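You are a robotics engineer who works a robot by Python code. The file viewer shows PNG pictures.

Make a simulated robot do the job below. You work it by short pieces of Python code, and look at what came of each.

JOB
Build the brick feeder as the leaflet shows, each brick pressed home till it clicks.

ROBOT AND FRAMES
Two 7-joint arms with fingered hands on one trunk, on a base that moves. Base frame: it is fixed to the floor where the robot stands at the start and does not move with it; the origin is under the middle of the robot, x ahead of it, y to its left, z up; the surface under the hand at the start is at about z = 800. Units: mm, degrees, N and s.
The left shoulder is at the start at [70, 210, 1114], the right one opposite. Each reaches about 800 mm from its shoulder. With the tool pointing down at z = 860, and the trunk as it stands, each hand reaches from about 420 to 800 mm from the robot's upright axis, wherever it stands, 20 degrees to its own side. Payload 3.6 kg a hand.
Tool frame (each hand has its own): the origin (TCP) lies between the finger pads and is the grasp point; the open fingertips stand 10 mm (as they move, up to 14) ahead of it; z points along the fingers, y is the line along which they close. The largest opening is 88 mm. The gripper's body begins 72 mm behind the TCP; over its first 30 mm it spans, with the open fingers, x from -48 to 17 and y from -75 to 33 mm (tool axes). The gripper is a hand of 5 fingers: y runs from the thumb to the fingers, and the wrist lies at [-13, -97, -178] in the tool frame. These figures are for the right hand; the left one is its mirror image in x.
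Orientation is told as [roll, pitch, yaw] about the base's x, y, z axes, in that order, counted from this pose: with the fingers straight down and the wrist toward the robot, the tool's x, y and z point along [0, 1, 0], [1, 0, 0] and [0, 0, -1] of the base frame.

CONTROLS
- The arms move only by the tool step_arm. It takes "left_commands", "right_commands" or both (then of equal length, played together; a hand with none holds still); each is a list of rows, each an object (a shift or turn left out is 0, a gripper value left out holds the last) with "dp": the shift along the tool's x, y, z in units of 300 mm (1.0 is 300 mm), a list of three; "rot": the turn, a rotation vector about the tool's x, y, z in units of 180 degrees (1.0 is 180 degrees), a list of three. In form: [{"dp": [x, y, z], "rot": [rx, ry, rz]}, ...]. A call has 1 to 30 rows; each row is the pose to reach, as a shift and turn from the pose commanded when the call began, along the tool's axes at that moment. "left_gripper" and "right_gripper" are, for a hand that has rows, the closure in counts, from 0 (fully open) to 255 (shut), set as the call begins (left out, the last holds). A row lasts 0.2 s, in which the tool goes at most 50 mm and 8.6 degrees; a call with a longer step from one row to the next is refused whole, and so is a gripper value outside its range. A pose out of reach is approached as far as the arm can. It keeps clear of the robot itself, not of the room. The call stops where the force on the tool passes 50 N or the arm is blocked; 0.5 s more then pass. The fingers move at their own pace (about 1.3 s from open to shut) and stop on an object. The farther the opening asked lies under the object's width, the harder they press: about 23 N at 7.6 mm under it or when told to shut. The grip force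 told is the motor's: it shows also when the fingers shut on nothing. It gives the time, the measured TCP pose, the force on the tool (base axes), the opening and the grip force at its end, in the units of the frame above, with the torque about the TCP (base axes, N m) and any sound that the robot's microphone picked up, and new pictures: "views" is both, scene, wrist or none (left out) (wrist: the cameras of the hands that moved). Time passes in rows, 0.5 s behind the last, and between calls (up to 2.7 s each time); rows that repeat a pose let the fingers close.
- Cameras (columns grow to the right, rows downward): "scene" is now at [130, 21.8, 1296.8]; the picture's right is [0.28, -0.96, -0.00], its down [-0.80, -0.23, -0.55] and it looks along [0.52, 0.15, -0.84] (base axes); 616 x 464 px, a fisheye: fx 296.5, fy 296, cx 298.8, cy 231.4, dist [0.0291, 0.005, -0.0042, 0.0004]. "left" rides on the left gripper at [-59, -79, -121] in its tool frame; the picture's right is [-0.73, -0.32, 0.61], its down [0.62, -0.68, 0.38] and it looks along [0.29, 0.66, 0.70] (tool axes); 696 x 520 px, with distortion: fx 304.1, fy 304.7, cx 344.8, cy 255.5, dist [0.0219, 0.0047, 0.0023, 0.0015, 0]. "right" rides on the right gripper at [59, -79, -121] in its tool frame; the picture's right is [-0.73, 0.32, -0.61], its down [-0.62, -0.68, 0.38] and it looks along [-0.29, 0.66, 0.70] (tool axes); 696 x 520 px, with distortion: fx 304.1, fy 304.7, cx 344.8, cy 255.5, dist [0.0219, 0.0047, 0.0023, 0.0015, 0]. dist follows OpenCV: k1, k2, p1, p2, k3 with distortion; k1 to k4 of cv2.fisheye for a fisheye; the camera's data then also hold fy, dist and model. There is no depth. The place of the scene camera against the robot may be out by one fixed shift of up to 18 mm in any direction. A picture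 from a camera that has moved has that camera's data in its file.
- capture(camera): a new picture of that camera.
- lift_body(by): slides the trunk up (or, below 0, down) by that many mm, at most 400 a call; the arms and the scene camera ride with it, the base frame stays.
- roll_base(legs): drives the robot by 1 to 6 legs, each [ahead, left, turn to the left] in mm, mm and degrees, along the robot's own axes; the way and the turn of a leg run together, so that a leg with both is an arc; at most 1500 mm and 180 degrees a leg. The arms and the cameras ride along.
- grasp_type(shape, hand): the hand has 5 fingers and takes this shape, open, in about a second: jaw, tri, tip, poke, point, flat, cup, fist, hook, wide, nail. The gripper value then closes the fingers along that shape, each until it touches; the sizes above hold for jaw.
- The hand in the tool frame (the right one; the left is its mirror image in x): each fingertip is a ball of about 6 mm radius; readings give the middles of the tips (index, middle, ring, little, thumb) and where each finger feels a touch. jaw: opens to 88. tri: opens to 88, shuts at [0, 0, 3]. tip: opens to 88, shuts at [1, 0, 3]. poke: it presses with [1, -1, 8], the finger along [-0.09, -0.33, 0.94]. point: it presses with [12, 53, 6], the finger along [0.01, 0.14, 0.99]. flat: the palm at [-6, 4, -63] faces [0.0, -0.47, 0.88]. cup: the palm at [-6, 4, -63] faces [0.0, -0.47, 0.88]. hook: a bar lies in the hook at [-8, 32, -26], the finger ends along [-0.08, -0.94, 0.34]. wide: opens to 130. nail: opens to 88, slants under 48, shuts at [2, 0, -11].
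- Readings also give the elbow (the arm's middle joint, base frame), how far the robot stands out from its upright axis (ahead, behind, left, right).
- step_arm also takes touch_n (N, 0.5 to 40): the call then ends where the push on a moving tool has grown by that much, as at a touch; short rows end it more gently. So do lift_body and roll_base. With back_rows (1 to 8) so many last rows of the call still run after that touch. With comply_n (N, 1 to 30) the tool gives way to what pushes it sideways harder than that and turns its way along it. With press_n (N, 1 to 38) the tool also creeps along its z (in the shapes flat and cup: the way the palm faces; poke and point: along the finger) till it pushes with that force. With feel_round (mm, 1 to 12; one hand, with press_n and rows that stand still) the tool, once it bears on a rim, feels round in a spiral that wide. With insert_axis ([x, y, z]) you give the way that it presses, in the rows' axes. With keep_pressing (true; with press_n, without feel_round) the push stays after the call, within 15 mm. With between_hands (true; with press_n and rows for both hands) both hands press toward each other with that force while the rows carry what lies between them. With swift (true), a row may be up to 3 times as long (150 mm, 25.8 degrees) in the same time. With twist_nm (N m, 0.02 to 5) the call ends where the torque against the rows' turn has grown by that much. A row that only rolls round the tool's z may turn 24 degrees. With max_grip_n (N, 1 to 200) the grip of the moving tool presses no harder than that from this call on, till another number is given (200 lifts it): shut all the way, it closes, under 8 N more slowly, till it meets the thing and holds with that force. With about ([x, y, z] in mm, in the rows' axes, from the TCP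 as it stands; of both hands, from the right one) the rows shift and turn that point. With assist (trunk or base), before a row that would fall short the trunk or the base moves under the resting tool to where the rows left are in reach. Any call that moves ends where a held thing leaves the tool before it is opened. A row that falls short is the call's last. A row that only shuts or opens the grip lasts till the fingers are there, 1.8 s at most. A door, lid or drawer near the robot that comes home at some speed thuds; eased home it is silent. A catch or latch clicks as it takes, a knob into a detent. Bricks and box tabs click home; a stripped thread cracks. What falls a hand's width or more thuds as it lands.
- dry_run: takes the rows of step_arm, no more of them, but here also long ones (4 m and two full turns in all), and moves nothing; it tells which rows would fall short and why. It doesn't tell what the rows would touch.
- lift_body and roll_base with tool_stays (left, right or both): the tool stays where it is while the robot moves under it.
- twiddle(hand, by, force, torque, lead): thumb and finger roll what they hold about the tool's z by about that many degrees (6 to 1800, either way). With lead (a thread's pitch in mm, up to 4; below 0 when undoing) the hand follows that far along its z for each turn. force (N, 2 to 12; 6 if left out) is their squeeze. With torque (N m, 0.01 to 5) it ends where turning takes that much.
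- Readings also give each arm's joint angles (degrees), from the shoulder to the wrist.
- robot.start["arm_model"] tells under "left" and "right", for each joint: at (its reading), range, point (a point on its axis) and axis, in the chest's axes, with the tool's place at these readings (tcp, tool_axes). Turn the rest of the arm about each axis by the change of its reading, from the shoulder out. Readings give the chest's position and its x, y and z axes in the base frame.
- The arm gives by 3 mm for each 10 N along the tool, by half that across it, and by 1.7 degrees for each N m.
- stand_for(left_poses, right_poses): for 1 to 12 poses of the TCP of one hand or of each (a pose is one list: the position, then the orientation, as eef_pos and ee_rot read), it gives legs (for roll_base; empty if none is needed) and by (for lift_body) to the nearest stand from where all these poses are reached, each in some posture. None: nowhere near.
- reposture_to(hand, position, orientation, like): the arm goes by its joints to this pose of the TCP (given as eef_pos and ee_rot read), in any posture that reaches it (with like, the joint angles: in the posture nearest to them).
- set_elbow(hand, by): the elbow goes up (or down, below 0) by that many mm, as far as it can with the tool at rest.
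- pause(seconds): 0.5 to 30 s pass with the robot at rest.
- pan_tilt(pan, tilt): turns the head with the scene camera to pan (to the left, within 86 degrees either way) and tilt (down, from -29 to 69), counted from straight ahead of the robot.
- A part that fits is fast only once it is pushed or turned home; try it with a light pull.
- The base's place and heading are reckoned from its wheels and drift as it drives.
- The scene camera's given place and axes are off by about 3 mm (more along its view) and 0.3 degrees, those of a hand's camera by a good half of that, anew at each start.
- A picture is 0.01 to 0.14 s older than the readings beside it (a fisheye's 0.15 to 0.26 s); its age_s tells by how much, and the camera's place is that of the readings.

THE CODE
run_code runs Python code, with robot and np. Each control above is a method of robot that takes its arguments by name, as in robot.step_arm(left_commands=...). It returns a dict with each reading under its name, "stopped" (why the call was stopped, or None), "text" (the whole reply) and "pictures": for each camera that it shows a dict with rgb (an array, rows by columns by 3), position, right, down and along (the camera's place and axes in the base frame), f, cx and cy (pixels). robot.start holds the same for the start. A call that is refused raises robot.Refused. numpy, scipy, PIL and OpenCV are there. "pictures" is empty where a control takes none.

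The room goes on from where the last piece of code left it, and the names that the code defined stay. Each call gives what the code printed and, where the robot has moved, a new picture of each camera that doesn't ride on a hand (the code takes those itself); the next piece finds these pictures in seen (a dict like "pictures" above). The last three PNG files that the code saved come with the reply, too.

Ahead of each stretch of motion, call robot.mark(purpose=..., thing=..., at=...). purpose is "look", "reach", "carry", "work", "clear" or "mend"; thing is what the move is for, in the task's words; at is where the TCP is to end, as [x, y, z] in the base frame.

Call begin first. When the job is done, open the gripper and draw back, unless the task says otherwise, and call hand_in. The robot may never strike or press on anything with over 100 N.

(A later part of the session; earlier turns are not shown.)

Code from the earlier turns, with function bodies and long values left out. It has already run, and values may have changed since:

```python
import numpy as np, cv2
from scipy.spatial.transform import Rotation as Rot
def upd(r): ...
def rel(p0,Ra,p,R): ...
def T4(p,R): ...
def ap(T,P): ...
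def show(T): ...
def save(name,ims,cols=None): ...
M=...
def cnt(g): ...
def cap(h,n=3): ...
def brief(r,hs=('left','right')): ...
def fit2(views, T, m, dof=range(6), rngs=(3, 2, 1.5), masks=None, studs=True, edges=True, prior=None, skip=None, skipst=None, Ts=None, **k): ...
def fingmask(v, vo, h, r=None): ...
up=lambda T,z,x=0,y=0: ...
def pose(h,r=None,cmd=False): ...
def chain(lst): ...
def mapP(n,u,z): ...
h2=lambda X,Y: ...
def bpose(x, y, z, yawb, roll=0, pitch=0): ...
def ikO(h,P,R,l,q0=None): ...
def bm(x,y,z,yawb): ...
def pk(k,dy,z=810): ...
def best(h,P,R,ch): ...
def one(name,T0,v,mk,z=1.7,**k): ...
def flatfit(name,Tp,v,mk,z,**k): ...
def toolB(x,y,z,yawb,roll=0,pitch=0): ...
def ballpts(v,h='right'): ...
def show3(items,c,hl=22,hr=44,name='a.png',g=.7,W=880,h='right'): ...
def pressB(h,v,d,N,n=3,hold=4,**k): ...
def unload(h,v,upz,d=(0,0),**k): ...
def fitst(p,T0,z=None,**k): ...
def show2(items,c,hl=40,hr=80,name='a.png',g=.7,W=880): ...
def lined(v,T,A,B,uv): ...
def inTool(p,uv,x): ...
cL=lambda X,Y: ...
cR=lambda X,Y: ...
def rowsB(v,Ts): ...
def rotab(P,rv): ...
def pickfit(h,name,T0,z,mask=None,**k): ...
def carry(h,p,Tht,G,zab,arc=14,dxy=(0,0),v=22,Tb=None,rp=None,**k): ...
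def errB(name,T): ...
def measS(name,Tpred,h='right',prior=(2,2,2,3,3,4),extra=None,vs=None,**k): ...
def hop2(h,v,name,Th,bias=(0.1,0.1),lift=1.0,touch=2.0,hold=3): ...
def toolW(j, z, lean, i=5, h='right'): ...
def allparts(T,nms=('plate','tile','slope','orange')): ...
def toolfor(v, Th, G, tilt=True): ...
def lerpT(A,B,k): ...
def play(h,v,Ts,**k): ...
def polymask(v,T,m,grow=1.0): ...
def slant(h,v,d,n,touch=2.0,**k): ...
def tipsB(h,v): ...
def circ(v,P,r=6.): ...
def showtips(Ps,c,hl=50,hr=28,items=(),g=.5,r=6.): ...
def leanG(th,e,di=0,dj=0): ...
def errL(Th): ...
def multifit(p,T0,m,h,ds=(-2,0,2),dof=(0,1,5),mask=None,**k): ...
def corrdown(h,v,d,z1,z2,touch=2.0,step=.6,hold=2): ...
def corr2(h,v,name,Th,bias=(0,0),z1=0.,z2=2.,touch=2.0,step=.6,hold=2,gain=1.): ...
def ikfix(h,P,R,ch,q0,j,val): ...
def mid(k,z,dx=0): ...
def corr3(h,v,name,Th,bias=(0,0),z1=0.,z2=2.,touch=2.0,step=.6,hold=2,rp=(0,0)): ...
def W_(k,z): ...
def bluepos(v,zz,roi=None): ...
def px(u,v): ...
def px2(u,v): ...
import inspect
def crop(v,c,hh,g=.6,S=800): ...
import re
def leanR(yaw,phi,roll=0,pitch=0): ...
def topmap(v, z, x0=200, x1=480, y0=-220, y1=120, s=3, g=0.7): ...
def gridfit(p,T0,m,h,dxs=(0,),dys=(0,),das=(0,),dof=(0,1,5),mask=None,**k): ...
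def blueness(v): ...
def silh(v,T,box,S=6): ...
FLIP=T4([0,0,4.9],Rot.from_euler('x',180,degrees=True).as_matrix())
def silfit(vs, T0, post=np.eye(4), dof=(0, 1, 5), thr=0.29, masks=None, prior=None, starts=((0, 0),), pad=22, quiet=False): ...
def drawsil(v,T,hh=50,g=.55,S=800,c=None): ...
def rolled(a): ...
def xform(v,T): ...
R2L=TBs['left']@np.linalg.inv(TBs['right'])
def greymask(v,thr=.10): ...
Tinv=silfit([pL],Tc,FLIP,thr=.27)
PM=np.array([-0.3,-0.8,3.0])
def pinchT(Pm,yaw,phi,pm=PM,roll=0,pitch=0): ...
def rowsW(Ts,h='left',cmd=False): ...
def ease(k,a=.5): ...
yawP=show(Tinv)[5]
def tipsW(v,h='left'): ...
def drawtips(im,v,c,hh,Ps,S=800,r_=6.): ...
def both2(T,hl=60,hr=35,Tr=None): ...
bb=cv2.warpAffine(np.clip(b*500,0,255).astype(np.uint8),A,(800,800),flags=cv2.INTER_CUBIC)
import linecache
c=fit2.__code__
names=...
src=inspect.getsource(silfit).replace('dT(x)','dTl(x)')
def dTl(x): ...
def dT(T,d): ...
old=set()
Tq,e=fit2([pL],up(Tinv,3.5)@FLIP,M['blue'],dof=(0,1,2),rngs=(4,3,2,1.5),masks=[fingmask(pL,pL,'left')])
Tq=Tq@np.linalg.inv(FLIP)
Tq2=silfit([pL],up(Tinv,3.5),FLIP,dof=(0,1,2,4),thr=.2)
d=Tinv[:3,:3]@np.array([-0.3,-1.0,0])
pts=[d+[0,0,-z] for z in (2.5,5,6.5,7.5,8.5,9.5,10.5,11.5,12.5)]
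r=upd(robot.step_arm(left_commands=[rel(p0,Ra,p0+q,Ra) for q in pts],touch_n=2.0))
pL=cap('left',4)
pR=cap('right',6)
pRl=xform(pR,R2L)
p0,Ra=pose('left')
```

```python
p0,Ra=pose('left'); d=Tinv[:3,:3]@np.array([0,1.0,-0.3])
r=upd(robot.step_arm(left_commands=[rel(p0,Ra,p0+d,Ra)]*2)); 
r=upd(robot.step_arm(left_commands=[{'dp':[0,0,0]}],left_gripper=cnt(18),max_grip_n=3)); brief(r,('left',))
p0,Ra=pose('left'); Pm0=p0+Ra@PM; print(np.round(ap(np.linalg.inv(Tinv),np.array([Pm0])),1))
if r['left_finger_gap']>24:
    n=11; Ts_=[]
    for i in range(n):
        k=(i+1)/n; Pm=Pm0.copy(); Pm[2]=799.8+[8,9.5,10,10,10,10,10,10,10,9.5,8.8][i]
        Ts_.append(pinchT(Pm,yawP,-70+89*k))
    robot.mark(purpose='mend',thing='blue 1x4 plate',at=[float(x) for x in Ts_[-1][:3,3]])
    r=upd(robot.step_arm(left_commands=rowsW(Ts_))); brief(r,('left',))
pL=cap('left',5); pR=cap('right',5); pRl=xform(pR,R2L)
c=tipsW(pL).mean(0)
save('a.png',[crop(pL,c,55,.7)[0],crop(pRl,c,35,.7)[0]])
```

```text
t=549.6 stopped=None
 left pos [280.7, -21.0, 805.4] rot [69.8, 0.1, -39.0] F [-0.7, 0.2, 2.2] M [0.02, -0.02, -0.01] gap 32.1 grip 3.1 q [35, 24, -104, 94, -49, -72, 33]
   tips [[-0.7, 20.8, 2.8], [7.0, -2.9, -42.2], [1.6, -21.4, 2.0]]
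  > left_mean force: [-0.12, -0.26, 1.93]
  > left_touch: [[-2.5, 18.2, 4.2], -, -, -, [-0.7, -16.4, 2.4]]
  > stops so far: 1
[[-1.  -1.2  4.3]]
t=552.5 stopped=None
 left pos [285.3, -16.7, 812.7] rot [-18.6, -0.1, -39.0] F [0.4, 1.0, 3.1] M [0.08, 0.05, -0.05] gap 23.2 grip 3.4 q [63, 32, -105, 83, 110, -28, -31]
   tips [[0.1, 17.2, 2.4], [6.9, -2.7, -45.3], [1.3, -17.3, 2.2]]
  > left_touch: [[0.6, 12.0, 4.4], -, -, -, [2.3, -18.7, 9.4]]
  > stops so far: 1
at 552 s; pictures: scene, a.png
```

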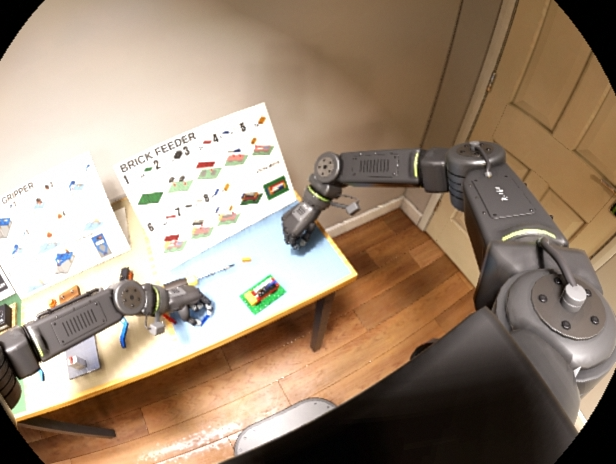

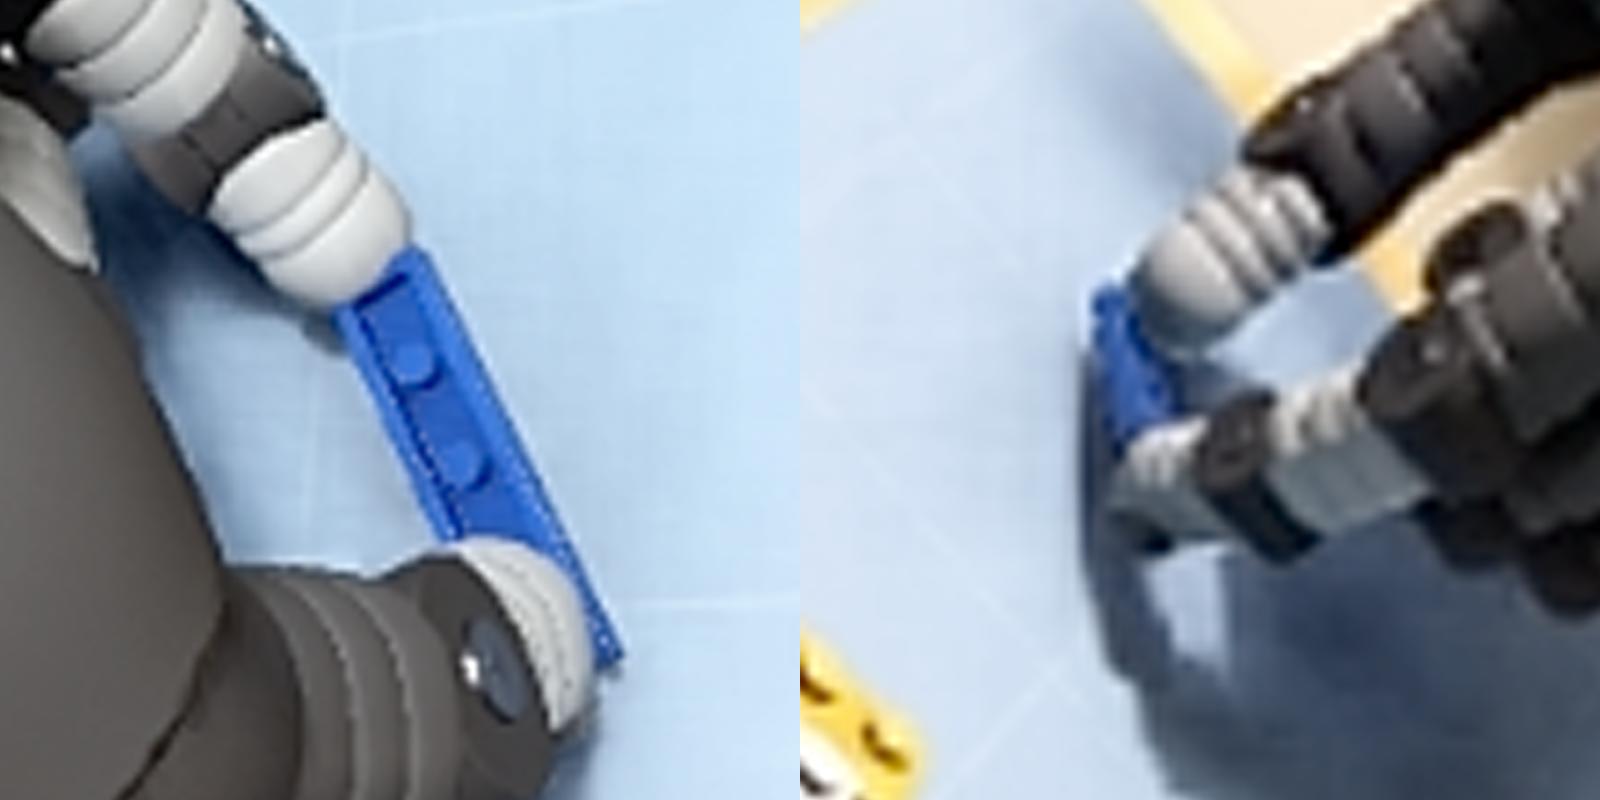

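```python
pL=cap('left',8); pR=cap('right',8); pRl=xform(pR,R2L)
print('off',pose('left')[0]-pL['tool'][:3,3]); print(np.round(ap(np.linalg.inv(Tinv),tipsW(pL)),1))
im,s,A=crop(pL,c,45,1.0,1000); print(s,A)
for x in range(0,1000,100): cv2.line(im,(x,0),(x,8),(255,0,0),1); cv2.line(im,(0,x),(8,x),(255,0,0),1)
save('a.png',[im,crop(pRl,c,22,.8,1000)[0]])
```

```text
off [ 0.11 -1.23 -0.49]
[[ 17.    2.6  11.1]
 [-17.5   3.7  10.8]]
11.11111111111111 [[   11.11     0.   -3466.67]
 [    0.      11.11 -3011.11]]
at 552 s; pictures: a.png
```

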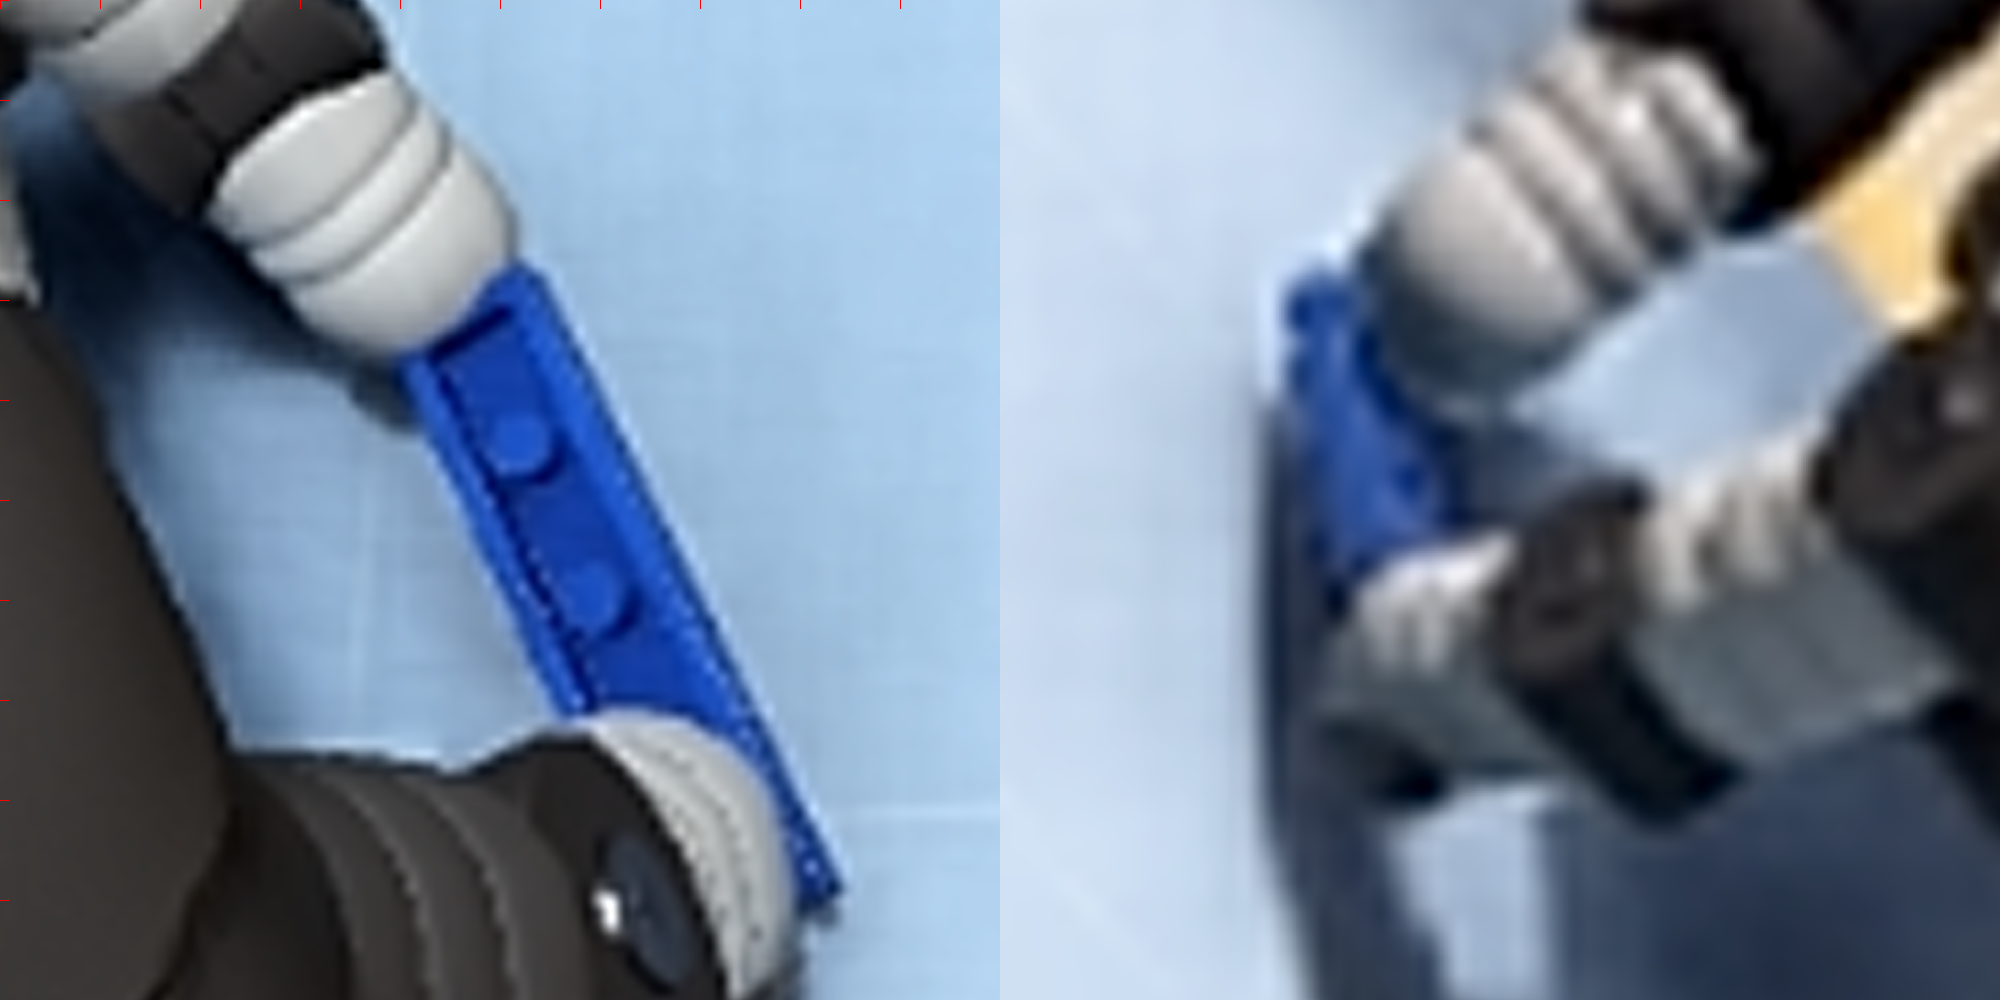

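```python
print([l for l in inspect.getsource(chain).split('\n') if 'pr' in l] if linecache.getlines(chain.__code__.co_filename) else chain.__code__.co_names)
p0,Ra=pose('left'); Pm0=p0+Ra@PM
robot.mark(purpose='mend',thing='blue 1x4 plate',at=[float(x) for x in p0+[0,0,14]])
Ts_=[pinchT(Pm0+[0,0,z],yawP,ph) for z,ph in ((1,19),(3,19.5),(7,22),(11,25),(14,27))]
r=upd(robot.step_arm(left_commands=rowsW(Ts_),left_gripper=cnt(42))); 
r=upd(robot.grasp_type(shape='nail',hand='left')); brief(r,('left',)); print(r['left_elbow'],r['left_fingertips'])
pL=cap('left',8); pR=cap('right',8); pRl=xform(pR,R2L)
Tinv=silfit([pL],Tinv,FLIP,thr=.2,starts=((0,0),(-2,3))); print('tool in part',show(np.linalg.inv(Tinv)@pL['tool']),'off',pose('left')[0]-pL['tool'][:3,3])
TinvR=silfit([pRl],Tinv,FLIP,thr=.2)
save('a.png',[drawsil(pL,Tinv@FLIP,45,.9),drawsil(pRl,TinvR@FLIP,70,.8)])
```

```text
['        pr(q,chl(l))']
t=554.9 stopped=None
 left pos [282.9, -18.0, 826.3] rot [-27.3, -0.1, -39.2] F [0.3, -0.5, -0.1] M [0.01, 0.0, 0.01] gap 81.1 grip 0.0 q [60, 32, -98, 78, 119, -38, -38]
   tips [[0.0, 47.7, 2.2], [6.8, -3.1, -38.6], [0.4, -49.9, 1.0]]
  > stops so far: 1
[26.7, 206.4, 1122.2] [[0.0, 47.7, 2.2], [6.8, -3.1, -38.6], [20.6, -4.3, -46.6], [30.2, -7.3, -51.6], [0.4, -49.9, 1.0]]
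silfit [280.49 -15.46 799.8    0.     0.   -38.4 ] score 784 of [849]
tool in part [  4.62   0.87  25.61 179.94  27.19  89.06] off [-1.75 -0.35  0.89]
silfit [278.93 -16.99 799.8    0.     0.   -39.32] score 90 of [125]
at 555 s; pictures: scene, a.png
```

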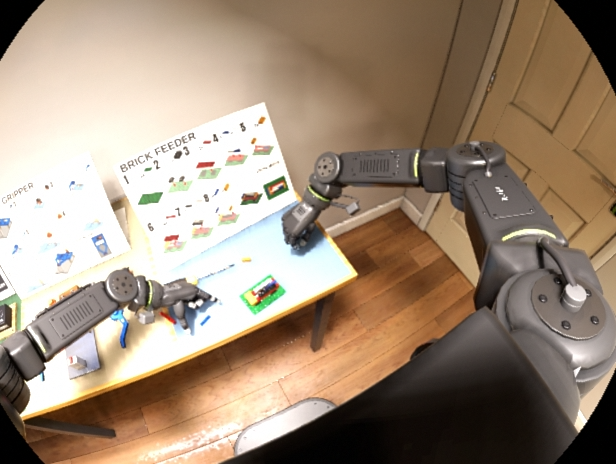

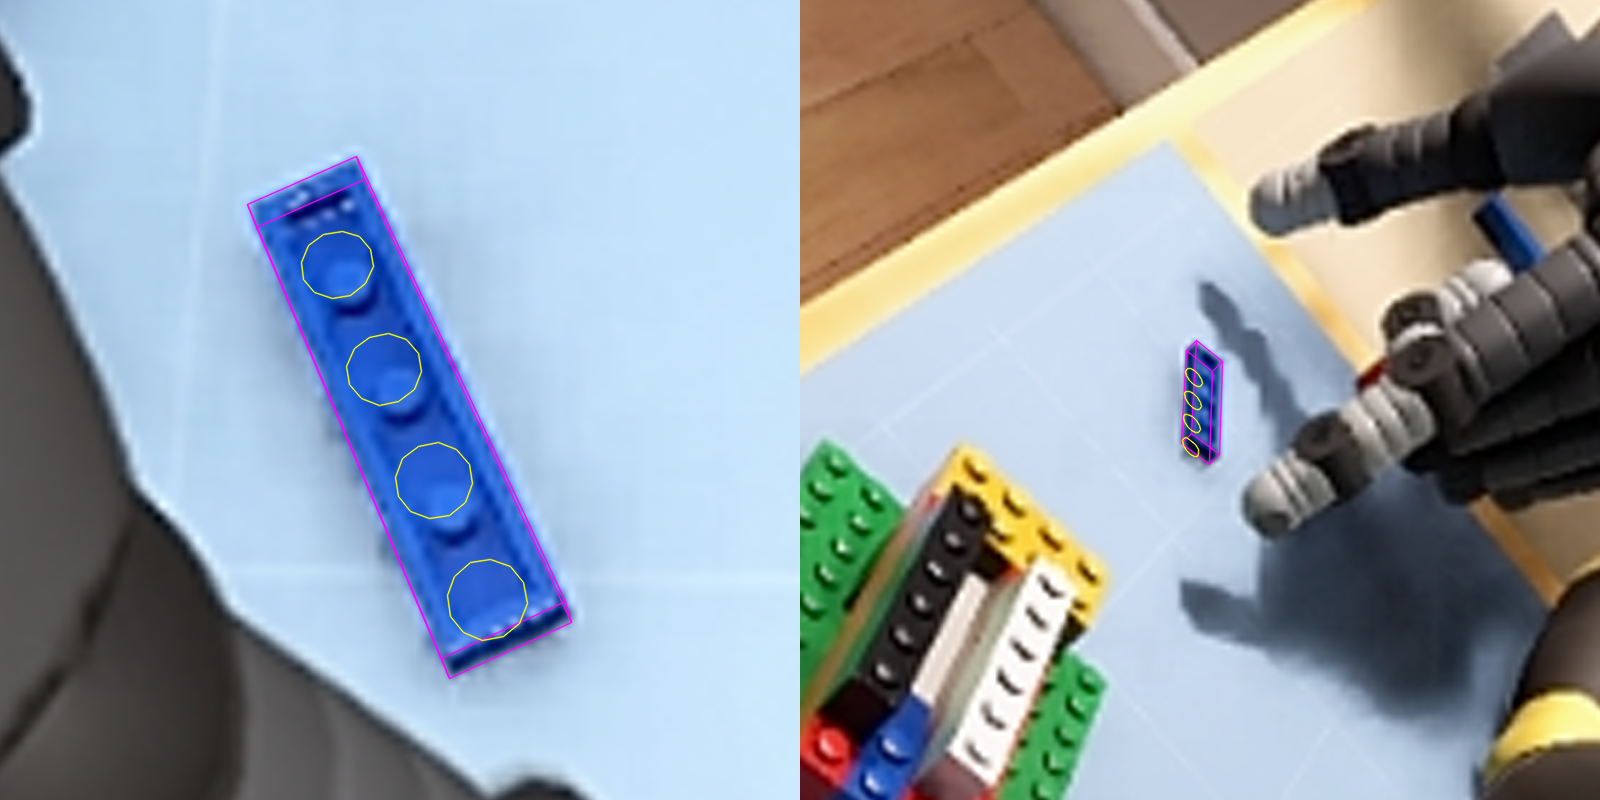

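```python
PMn=np.array([-0.7,-0.8,-11.0]); yawP=show(Tinv)[5]
p0,Ra=pose('left'); off=p0-pL['tool'][:3,3]; off[2]=0
Pm1=ap(Tinv,np.array([[0,1.8,14.]]))[0]+off*.7; T1_=pinchT(Pm1,yawP,28,PMn,0,-1.0); T0_=T4(p0,Ra)
robot.mark(purpose='mend',thing='blue 1x4 plate',at=[float(x) for x in T1_[:3,3]-[0,0,7]])
Ts_=[lerpT(T0_,T1_,k) for k in (0.02,.08,.2,.4,.65,.87,1)]
r=upd(robot.step_arm(left_commands=rowsW(Ts_),left_gripper=cnt(39),max_grip_n=5)); brief(r,('left',))
pL=cap('left',8); pR=cap('right',8); pRl=xform(pR,R2L)
Tinv=silfit([pL],Tinv,FLIP,thr=.24,masks=[fingmask(pL,pL,'left')]); print(np.round(ap(np.linalg.inv(Tinv),tipsW(pL)),1),'off',pose('left')[0]-pL['tool'][:3,3])
both2(Tinv@FLIP,60,70)
```

```text
t=557.9 stopped=None
 left pos [278.7, -18.9, 804.2] rot [-28.0, -0.7, -38.1] F [0.0, 0.0, 0.2] M [-0.05, 0.02, 0.01] gap 38.6 grip 0.1 q [56, 31, -96, 74, 120, -38, -41]
   tips [[-1.3, 25.7, -11.3], [6.8, -3.9, -40.6], [0.4, -25.8, -12.0]]
  > stops so far: 1
silfit [280.32 -16.94 799.8    0.     0.   -38.43] score 815 of [960]
[[ 26.7   1.8  14.1]
 [-24.8   3.2  13.2]] off [-0.99  0.79  1.23]
at 558 s; pictures: scene, a.png
```

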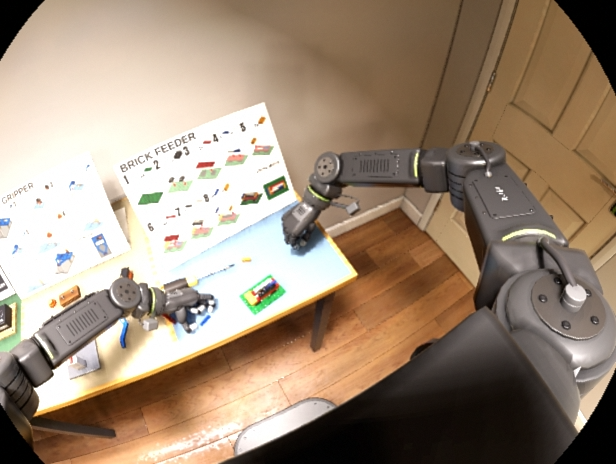

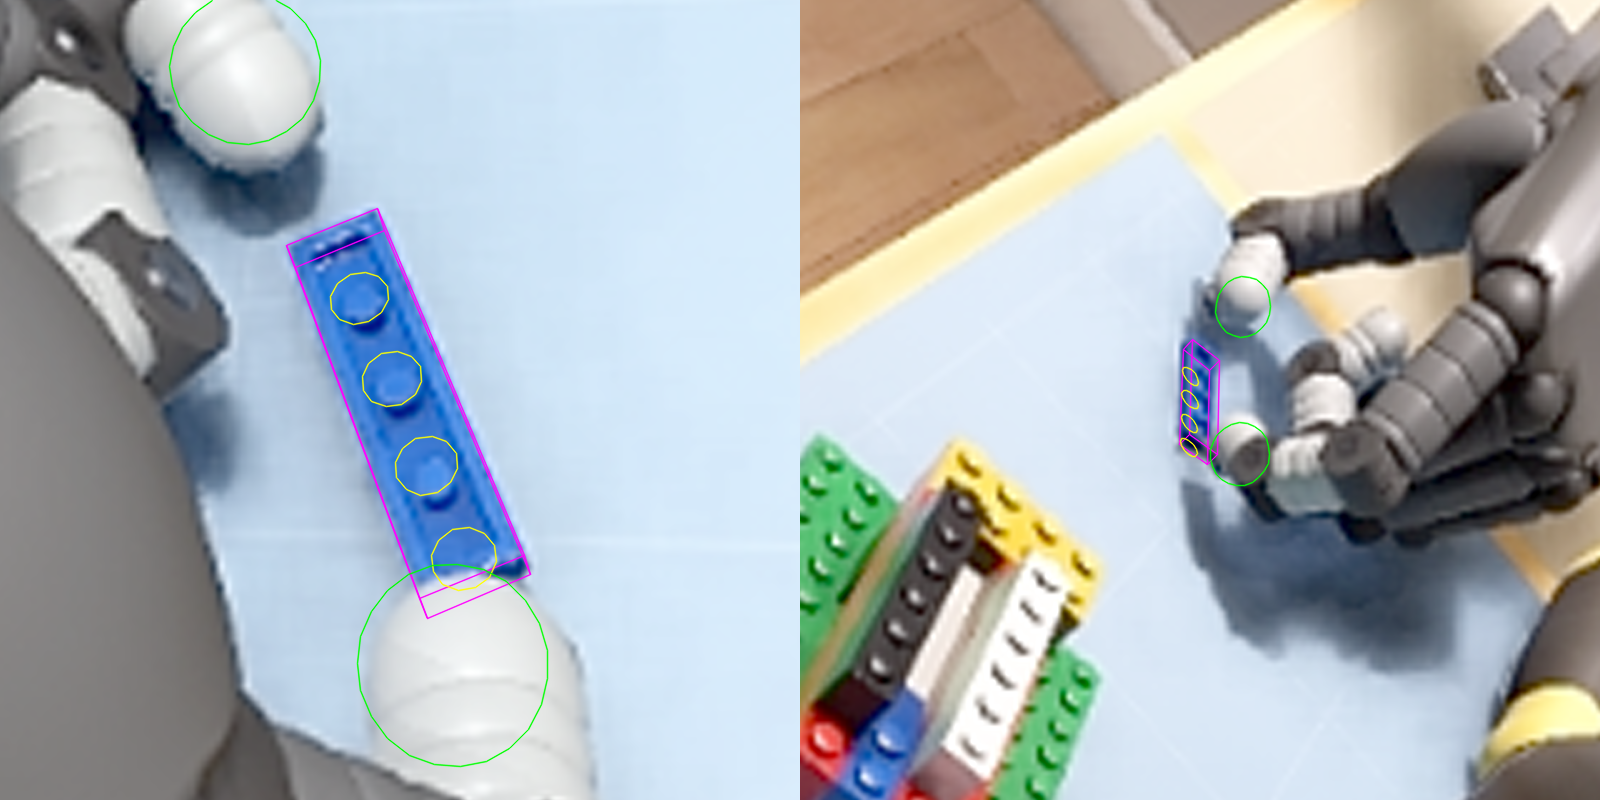

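```python
p0,Ra=pose('left'); d=Tinv[:3,:3]@np.array([-0.5,-1.0,0])
pts=[d+[0,0,-z] for z in (2,4,5,6,7,8,9,10)]
r=upd(robot.step_arm(left_commands=[rel(p0,Ra,p0+q,Ra) for q in pts],touch_n=2.0)); brief(r,('left',))
r=upd(robot.step_arm(left_commands=[{'dp':[0,0,0]}],left_gripper=cnt(20),max_grip_n=1.5)); brief(r,('left',))
pL=cap('left',4); print(np.round(ap(np.linalg.inv(Tinv),tipsW(pL)),1))
im0=crop(pL,tipsW(pL).mean(0),55,.9)[0]
p0,Ra=pose('left'); Pm0=p0+Ra@PMn; print(np.round(ap(np.linalg.inv(Tinv),np.array([Pm0])),1))
t=r.get('left_touch'); print(t)
if 26<r['left_finger_gap']<34:
    Ts_=[pinchT(Pm0+[0,0,z],yawP,ph,PMn) for z,ph in ((3.5,22),(6,6),(6.5,-12),(6.5,-30),(5.5,-47),(3.5,-61),(1.5,-68))]
    robot.mark(purpose='mend',thing='blue 1x4 plate',at=[float(x) for x in Ts_[-1][:3,3]])
    r=upd(robot.step_arm(left_commands=rowsW(Ts_),swift=True)); brief(r,('left',))
pL=cap('left',4); pR=cap('right',5); pRl=xform(pR,R2L)
c=tipsW(pL).mean(0)
save('a.png',[im0,crop(pL,c,55,.8)[0],crop(pRl,c,35,.8)[0]])
```

```text
t=559.7 stopped=stopped in row 7 (left hand): the force on the tool changed by as much as was asked; the commanded pose now lies on the row's line, as far along as the tool got
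 left pos [277.6, -18.3, 798.2] rot [-27.9, -0.8, -38.0] F [-0.9, 0.5, -0.2] M [-0.03, -0.01, 0.0] gap 38.6 grip 0.2 q [55, 31, -96, 73, 120, -38, -42]
   tips [[-1.3, 25.7, -11.3], [6.8, -3.9, -40.6], [-1.3, -25.8, -11.7]]
  > stops so far: 1
t=561.0 stopped=None
 left pos [276.7, -18.9, 796.7] rot [-27.9, -0.8, -38.0] F [0.3, 0.8, 1.5] M [0.01, -0.01, 0.02] gap 26.6 grip 2.1 q [55, 31, -96, 73, 120, -38, -42]
   tips [[-2.3, 18.6, -10.0], [6.7, -3.8, -41.8], [-1.0, -22.7, -11.2]]
  > left_mean force: [0.03, 0.02, 0.48]
  > left_touch: [[0.1, 14.4, -8.3], -, -, -, [0.2, -17.6, -9.4]]
  > stops so far: 1
[[ 18.1  -0.3   6.9]
 [-23.2   1.    6.8]]
[[-2.6  0.7  6.9]]
[[0.1, 14.4, -8.3], None, None, None, [0.2, -17.6, -9.4]]
t=563.3 stopped=None
 left pos [288.3, -7.3, 804.8] rot [67.7, 0.1, -38.6] F [0.8, 0.9, 0.3] M [0.03, -0.01, 0.01] gap 25.8 grip 2.2 q [34, 26, -99, 94, -48, -67, 33]
   tips [[-2.1, 17.6, -10.5], [6.7, -3.8, -41.8], [-0.9, -22.3, -12.9]]
  > left_touch: [[2.3, 14.1, -5.9], -, -, -, [2.4, -18.7, -4.8]]
  > stops so far: 1
at 563 s; pictures: scene
```

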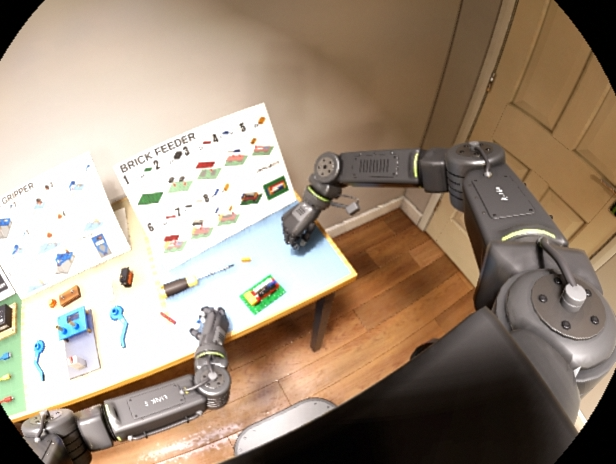

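```python
save('a.png',[crop(pL,c,55,.8)[0],crop(pRl,c,35,.8)[0]]); save('b.png',[im0])
print(np.round(ap(np.linalg.inv(Tinv),tipsW(pL)),1),'off',pose('left')[0]-pL['tool'][:3,3])
```

```text
[[ 17.7   2.5   8. ]
 [-22.2   0.8  10. ]] off [-0.21 -0.5  -0.98]
at 563 s; pictures: a.png, b.png
```

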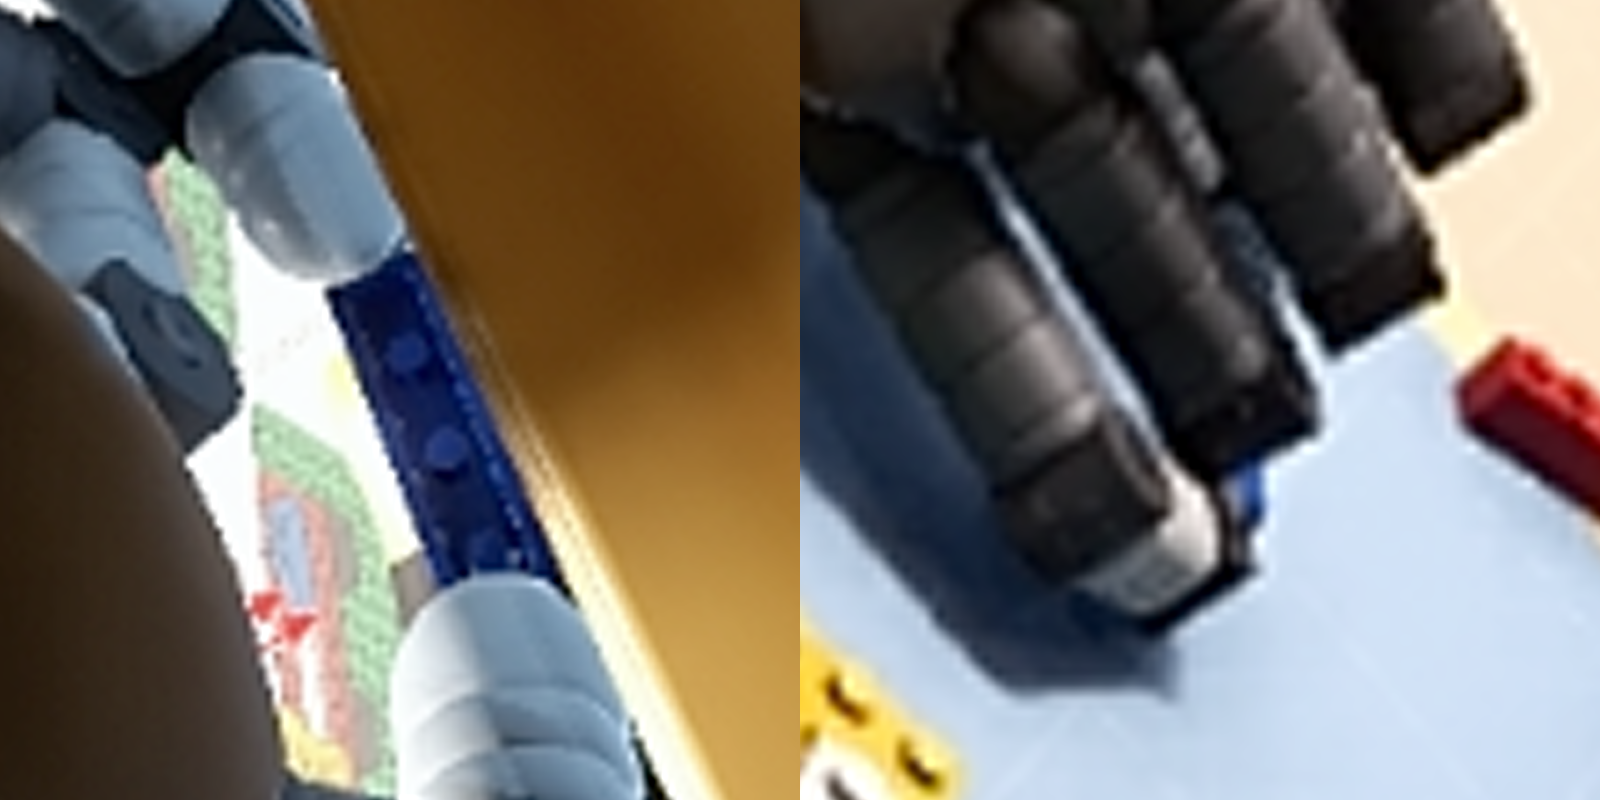

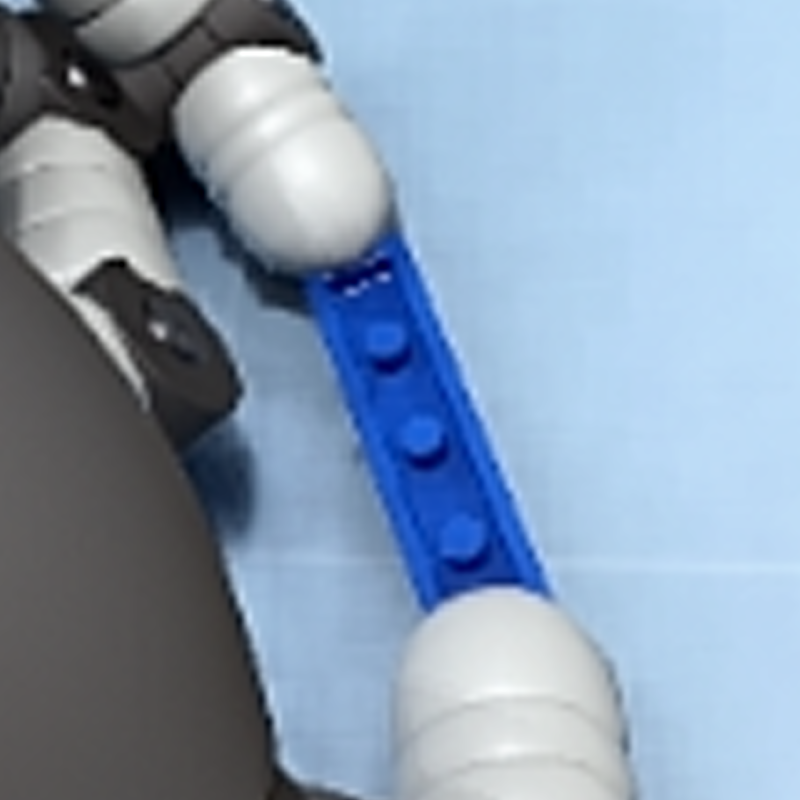

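```python
pL=cap('left',8)
Tg=Tinv@T4([-2.2,6.5,7.5],Rot.from_euler('x',96,degrees=True).as_matrix())@T4([0,0,1.6],Rot.from_euler('x',180,degrees=True).as_matrix())
im,s,A=crop(pL,c,40,.6,1000); print(s,A)
for x in range(0,1000,100): cv2.line(im,(x,0),(x,8),(255,0,0),1); cv2.line(im,(0,x),(8,x),(255,0,0),1)
save('a.png',[im]); save('b.png',[drawsil(pL,Tg,40,.6,1000,c=c)])
```

```text
12.5 [[   12.5     0.  -3812.5]
 [    0.     12.5 -3375. ]]
at 563 s; pictures: a.png, b.png
```

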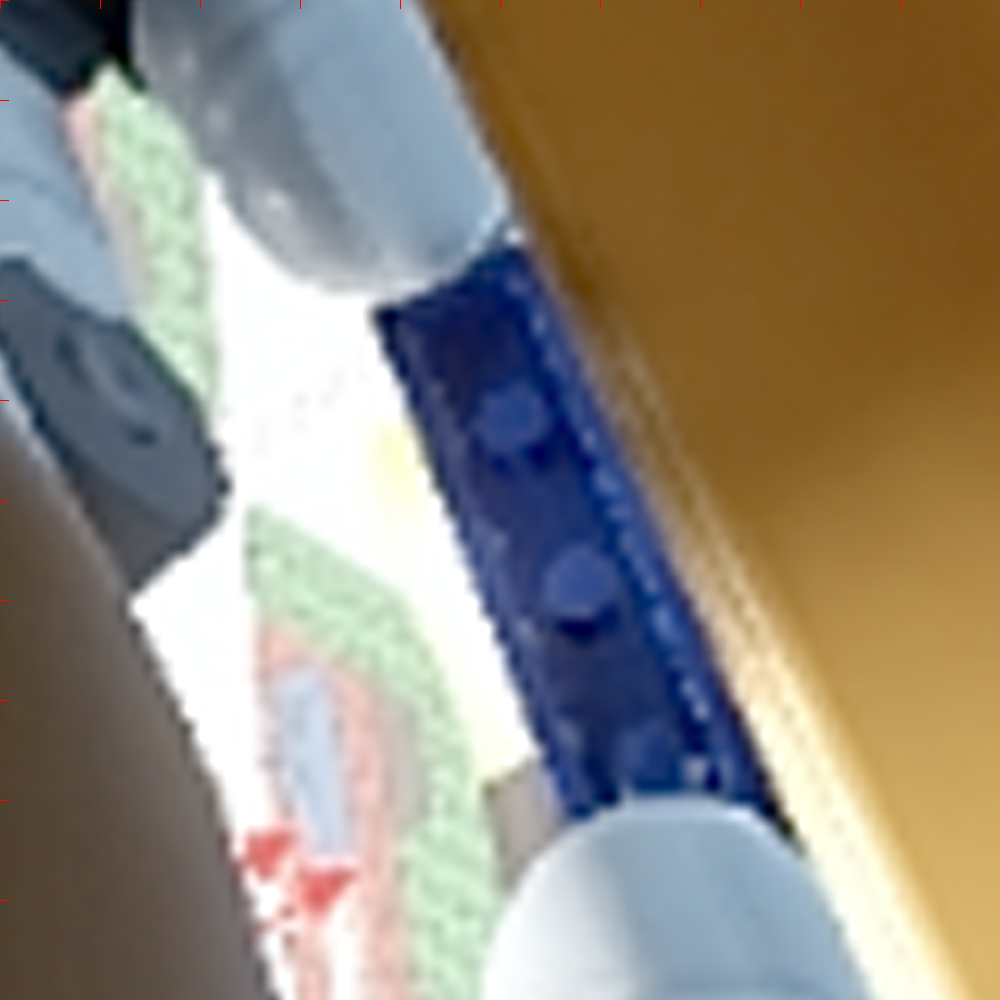

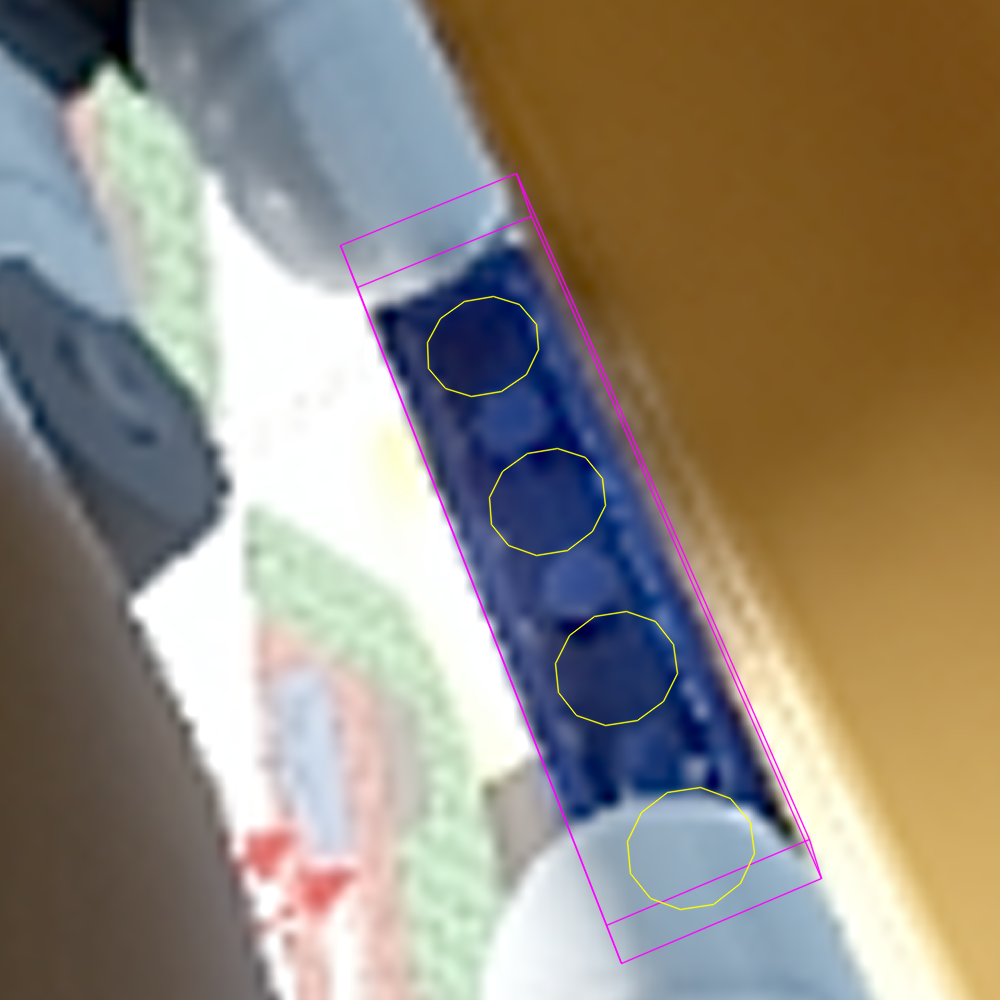

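```python
p0,Ra=pose('left'); Pm0=p0+Ra@PMn
Ts_=[pinchT(Pm0+[0,0,-z],yawP,ph,PMn) for z,ph in ((1.2,-66.5),(2.4,-65),(3.6,-65),(4.8,-65))]
r=upd(robot.step_arm(left_commands=rowsW(Ts_),touch_n=2.5)); brief(r,('left',))
pL=cap('left',1); im0=crop(pL,tipsW(pL).mean(0),55,.8)[0]
r=upd(robot.step_arm(left_commands=[{'dp':[0,0,0]}],left_gripper=cnt(41))); brief(r,('left',))
pL=cap('left',4); pR=cap('right',5); pRl=xform(pR,R2L)
c=tipsW(pL).mean(0)
save('a.png',[crop(pL,c,55,.8)[0],crop(pRl,c,35,.8)[0]]); save('b.png',[im0])
```

```text
t=564.8 stopped=stopped in row 4 (left hand): the force on the tool changed by as much as was asked; the commanded pose now lies on the row's line, as far along as the tool got
 left pos [286.9, -7.1, 802.7] rot [65.2, 0.1, -38.5] F [1.1, 0.2, 1.2] M [-0.02, 0.01, 0.01] gap 25.9 grip 1.4 q [34, 26, -100, 94, -45, -66, 33]
   tips [[-2.1, 17.6, -10.5], [6.7, -3.8, -41.8], [-0.9, -22.3, -12.9]]
  > left_touch: [[0.1, 15.1, -5.9], -, -, -, [0.9, -18.1, -6.3]]
  > stops so far: 1
t=566.0 stopped=None
 left pos [286.8, -7.2, 802.6] rot [65.3, 0.1, -38.5] F [-1.0, 0.0, 1.0] M [0.0, 0.01, -0.01] gap 42.2 grip 0.1 q [34, 26, -100, 94, -45, -67, 33]
   tips [[-0.4, 27.1, -9.6], [6.7, -2.3, -40.4], [0.0, -28.1, -10.8]]
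  > left_mean force: [-0.01, 0.21, 0.27]
  > left_touch: [-, -, -, -, [-5.9, -25.1, -5.0]]
  > stops so far: 1
at 566 s; pictures: scene, a.png, b.png
```

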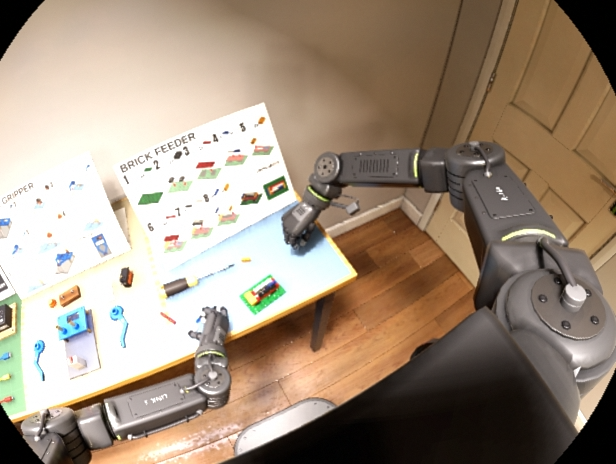

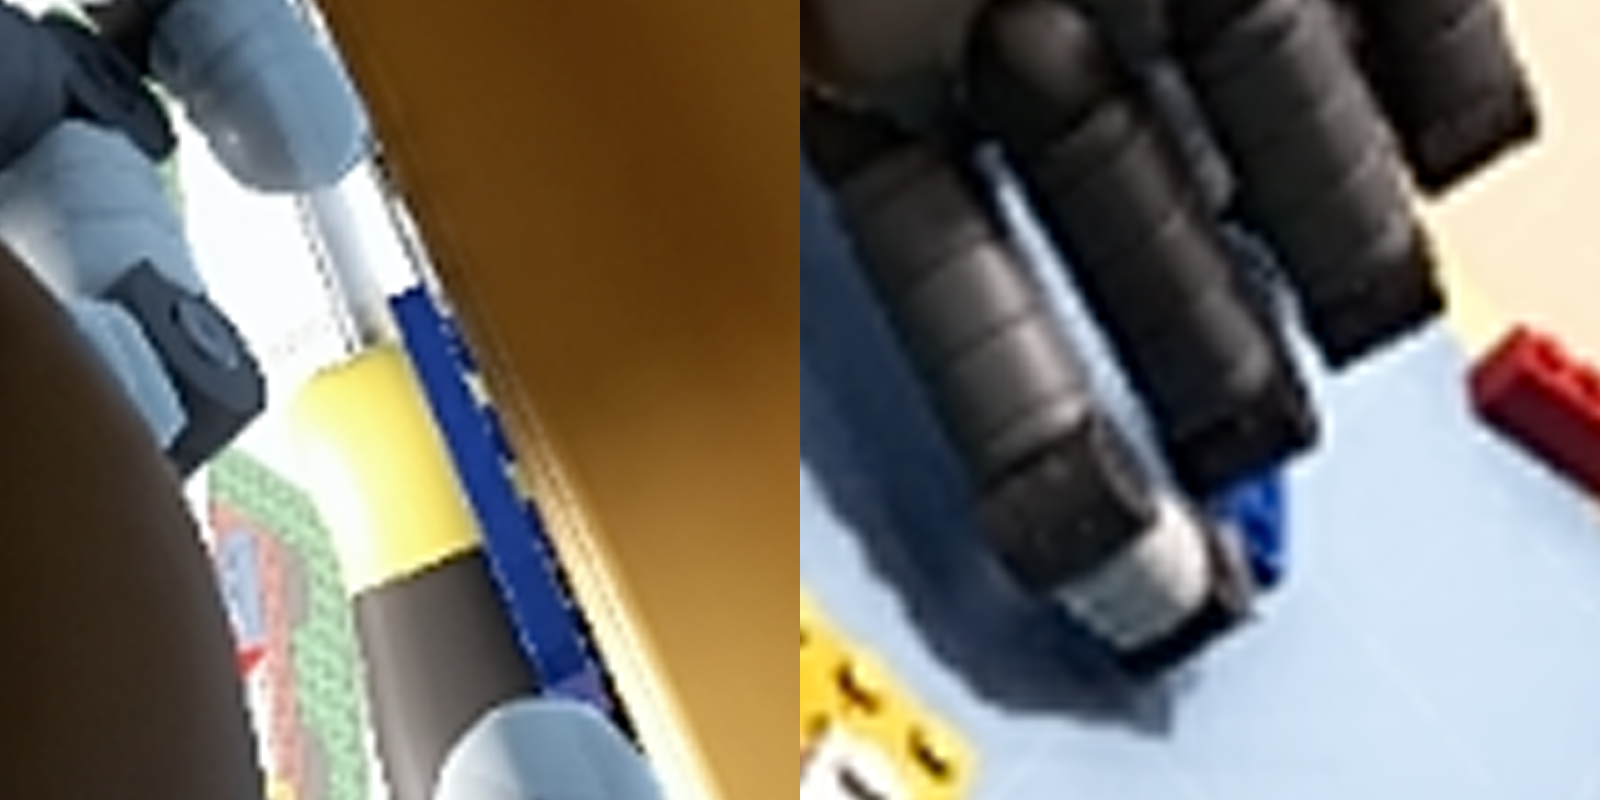

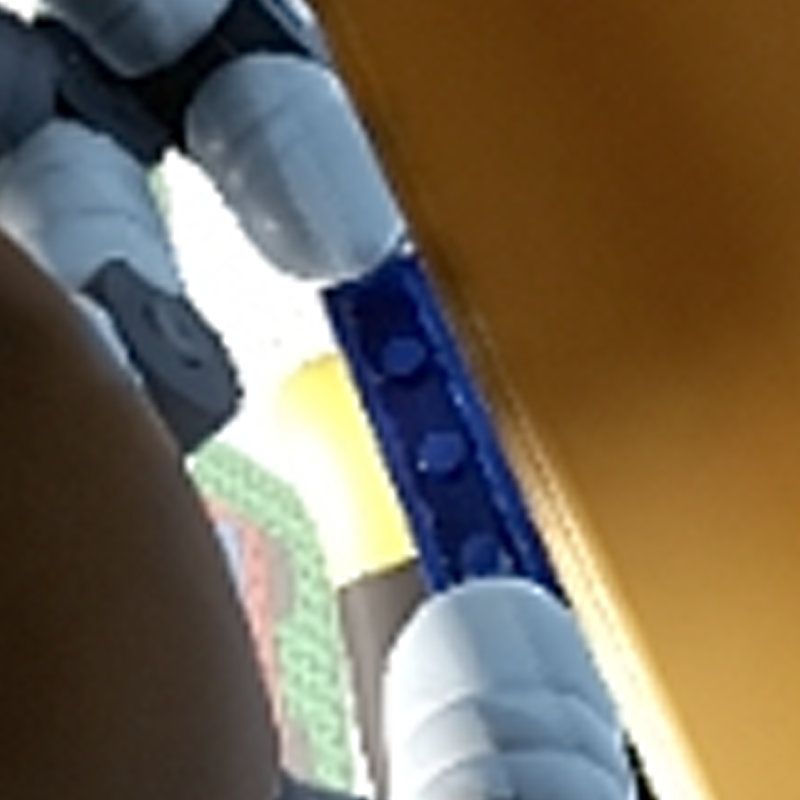

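```python
pL=cap('left',10); pR=cap('right',10); pRl=xform(pR,R2L)
print('off',pose('left')[0]-pL['tool'][:3,3])
brown=(pL['f32'][...,0]>pL['f32'][...,2]*1.25)&(pL['f32'][...,0]>pL['f32'][...,1]*1.08); brown=cv2.dilate(brown.astype(np.uint8),np.ones((3,3),np.uint8)).astype(bool)
out=[]
for dy in (8,12,16):
    Tq=silfit([pL],Tinv@T4([-2,dy,1],np.eye(3)),FLIP,dof=(0,1,2,5),thr=.22,masks=[brown|fingmask(pL,pL,'left')])
    print(show(np.linalg.inv(Tinv)@Tq), np.round(ap(np.linalg.inv(Tq),tipsW(pL)),1).tolist()); out.append(Tq)
Tq=out[1]
save('a.png',[drawsil(pL,Tq@FLIP,42,.8),drawsil(pRl,up(Tq,799.8-Tq[2,3])@FLIP,25,.8)])
```

```text
off [-0.75  1.52 -1.1 ]
silfit [282.38  -6.46 802.     0.     0.   -35.49] score 357 of [620]
[-4.9   9.49  2.2   0.    0.    2.95] [[32.1, -9.1, 5.3], [-23.0, -7.2, 6.3]]
silfit [285.    -5.78 802.06   0.     0.   -34.63] score 358 of [594]
[-3.27 11.65  2.26  0.    0.    3.8 ] [[30.2, -11.6, 5.2], [-24.9, -8.9, 6.2]]
silfit [288.82  -4.32 802.15   0.     0.   -37.21] score 356 of [570]
[-1.19 15.16  2.35  0.    0.    1.23] [[28.6, -13.7, 5.1], [-26.6, -13.5, 6.2]]
at 566 s; pictures: a.png
```

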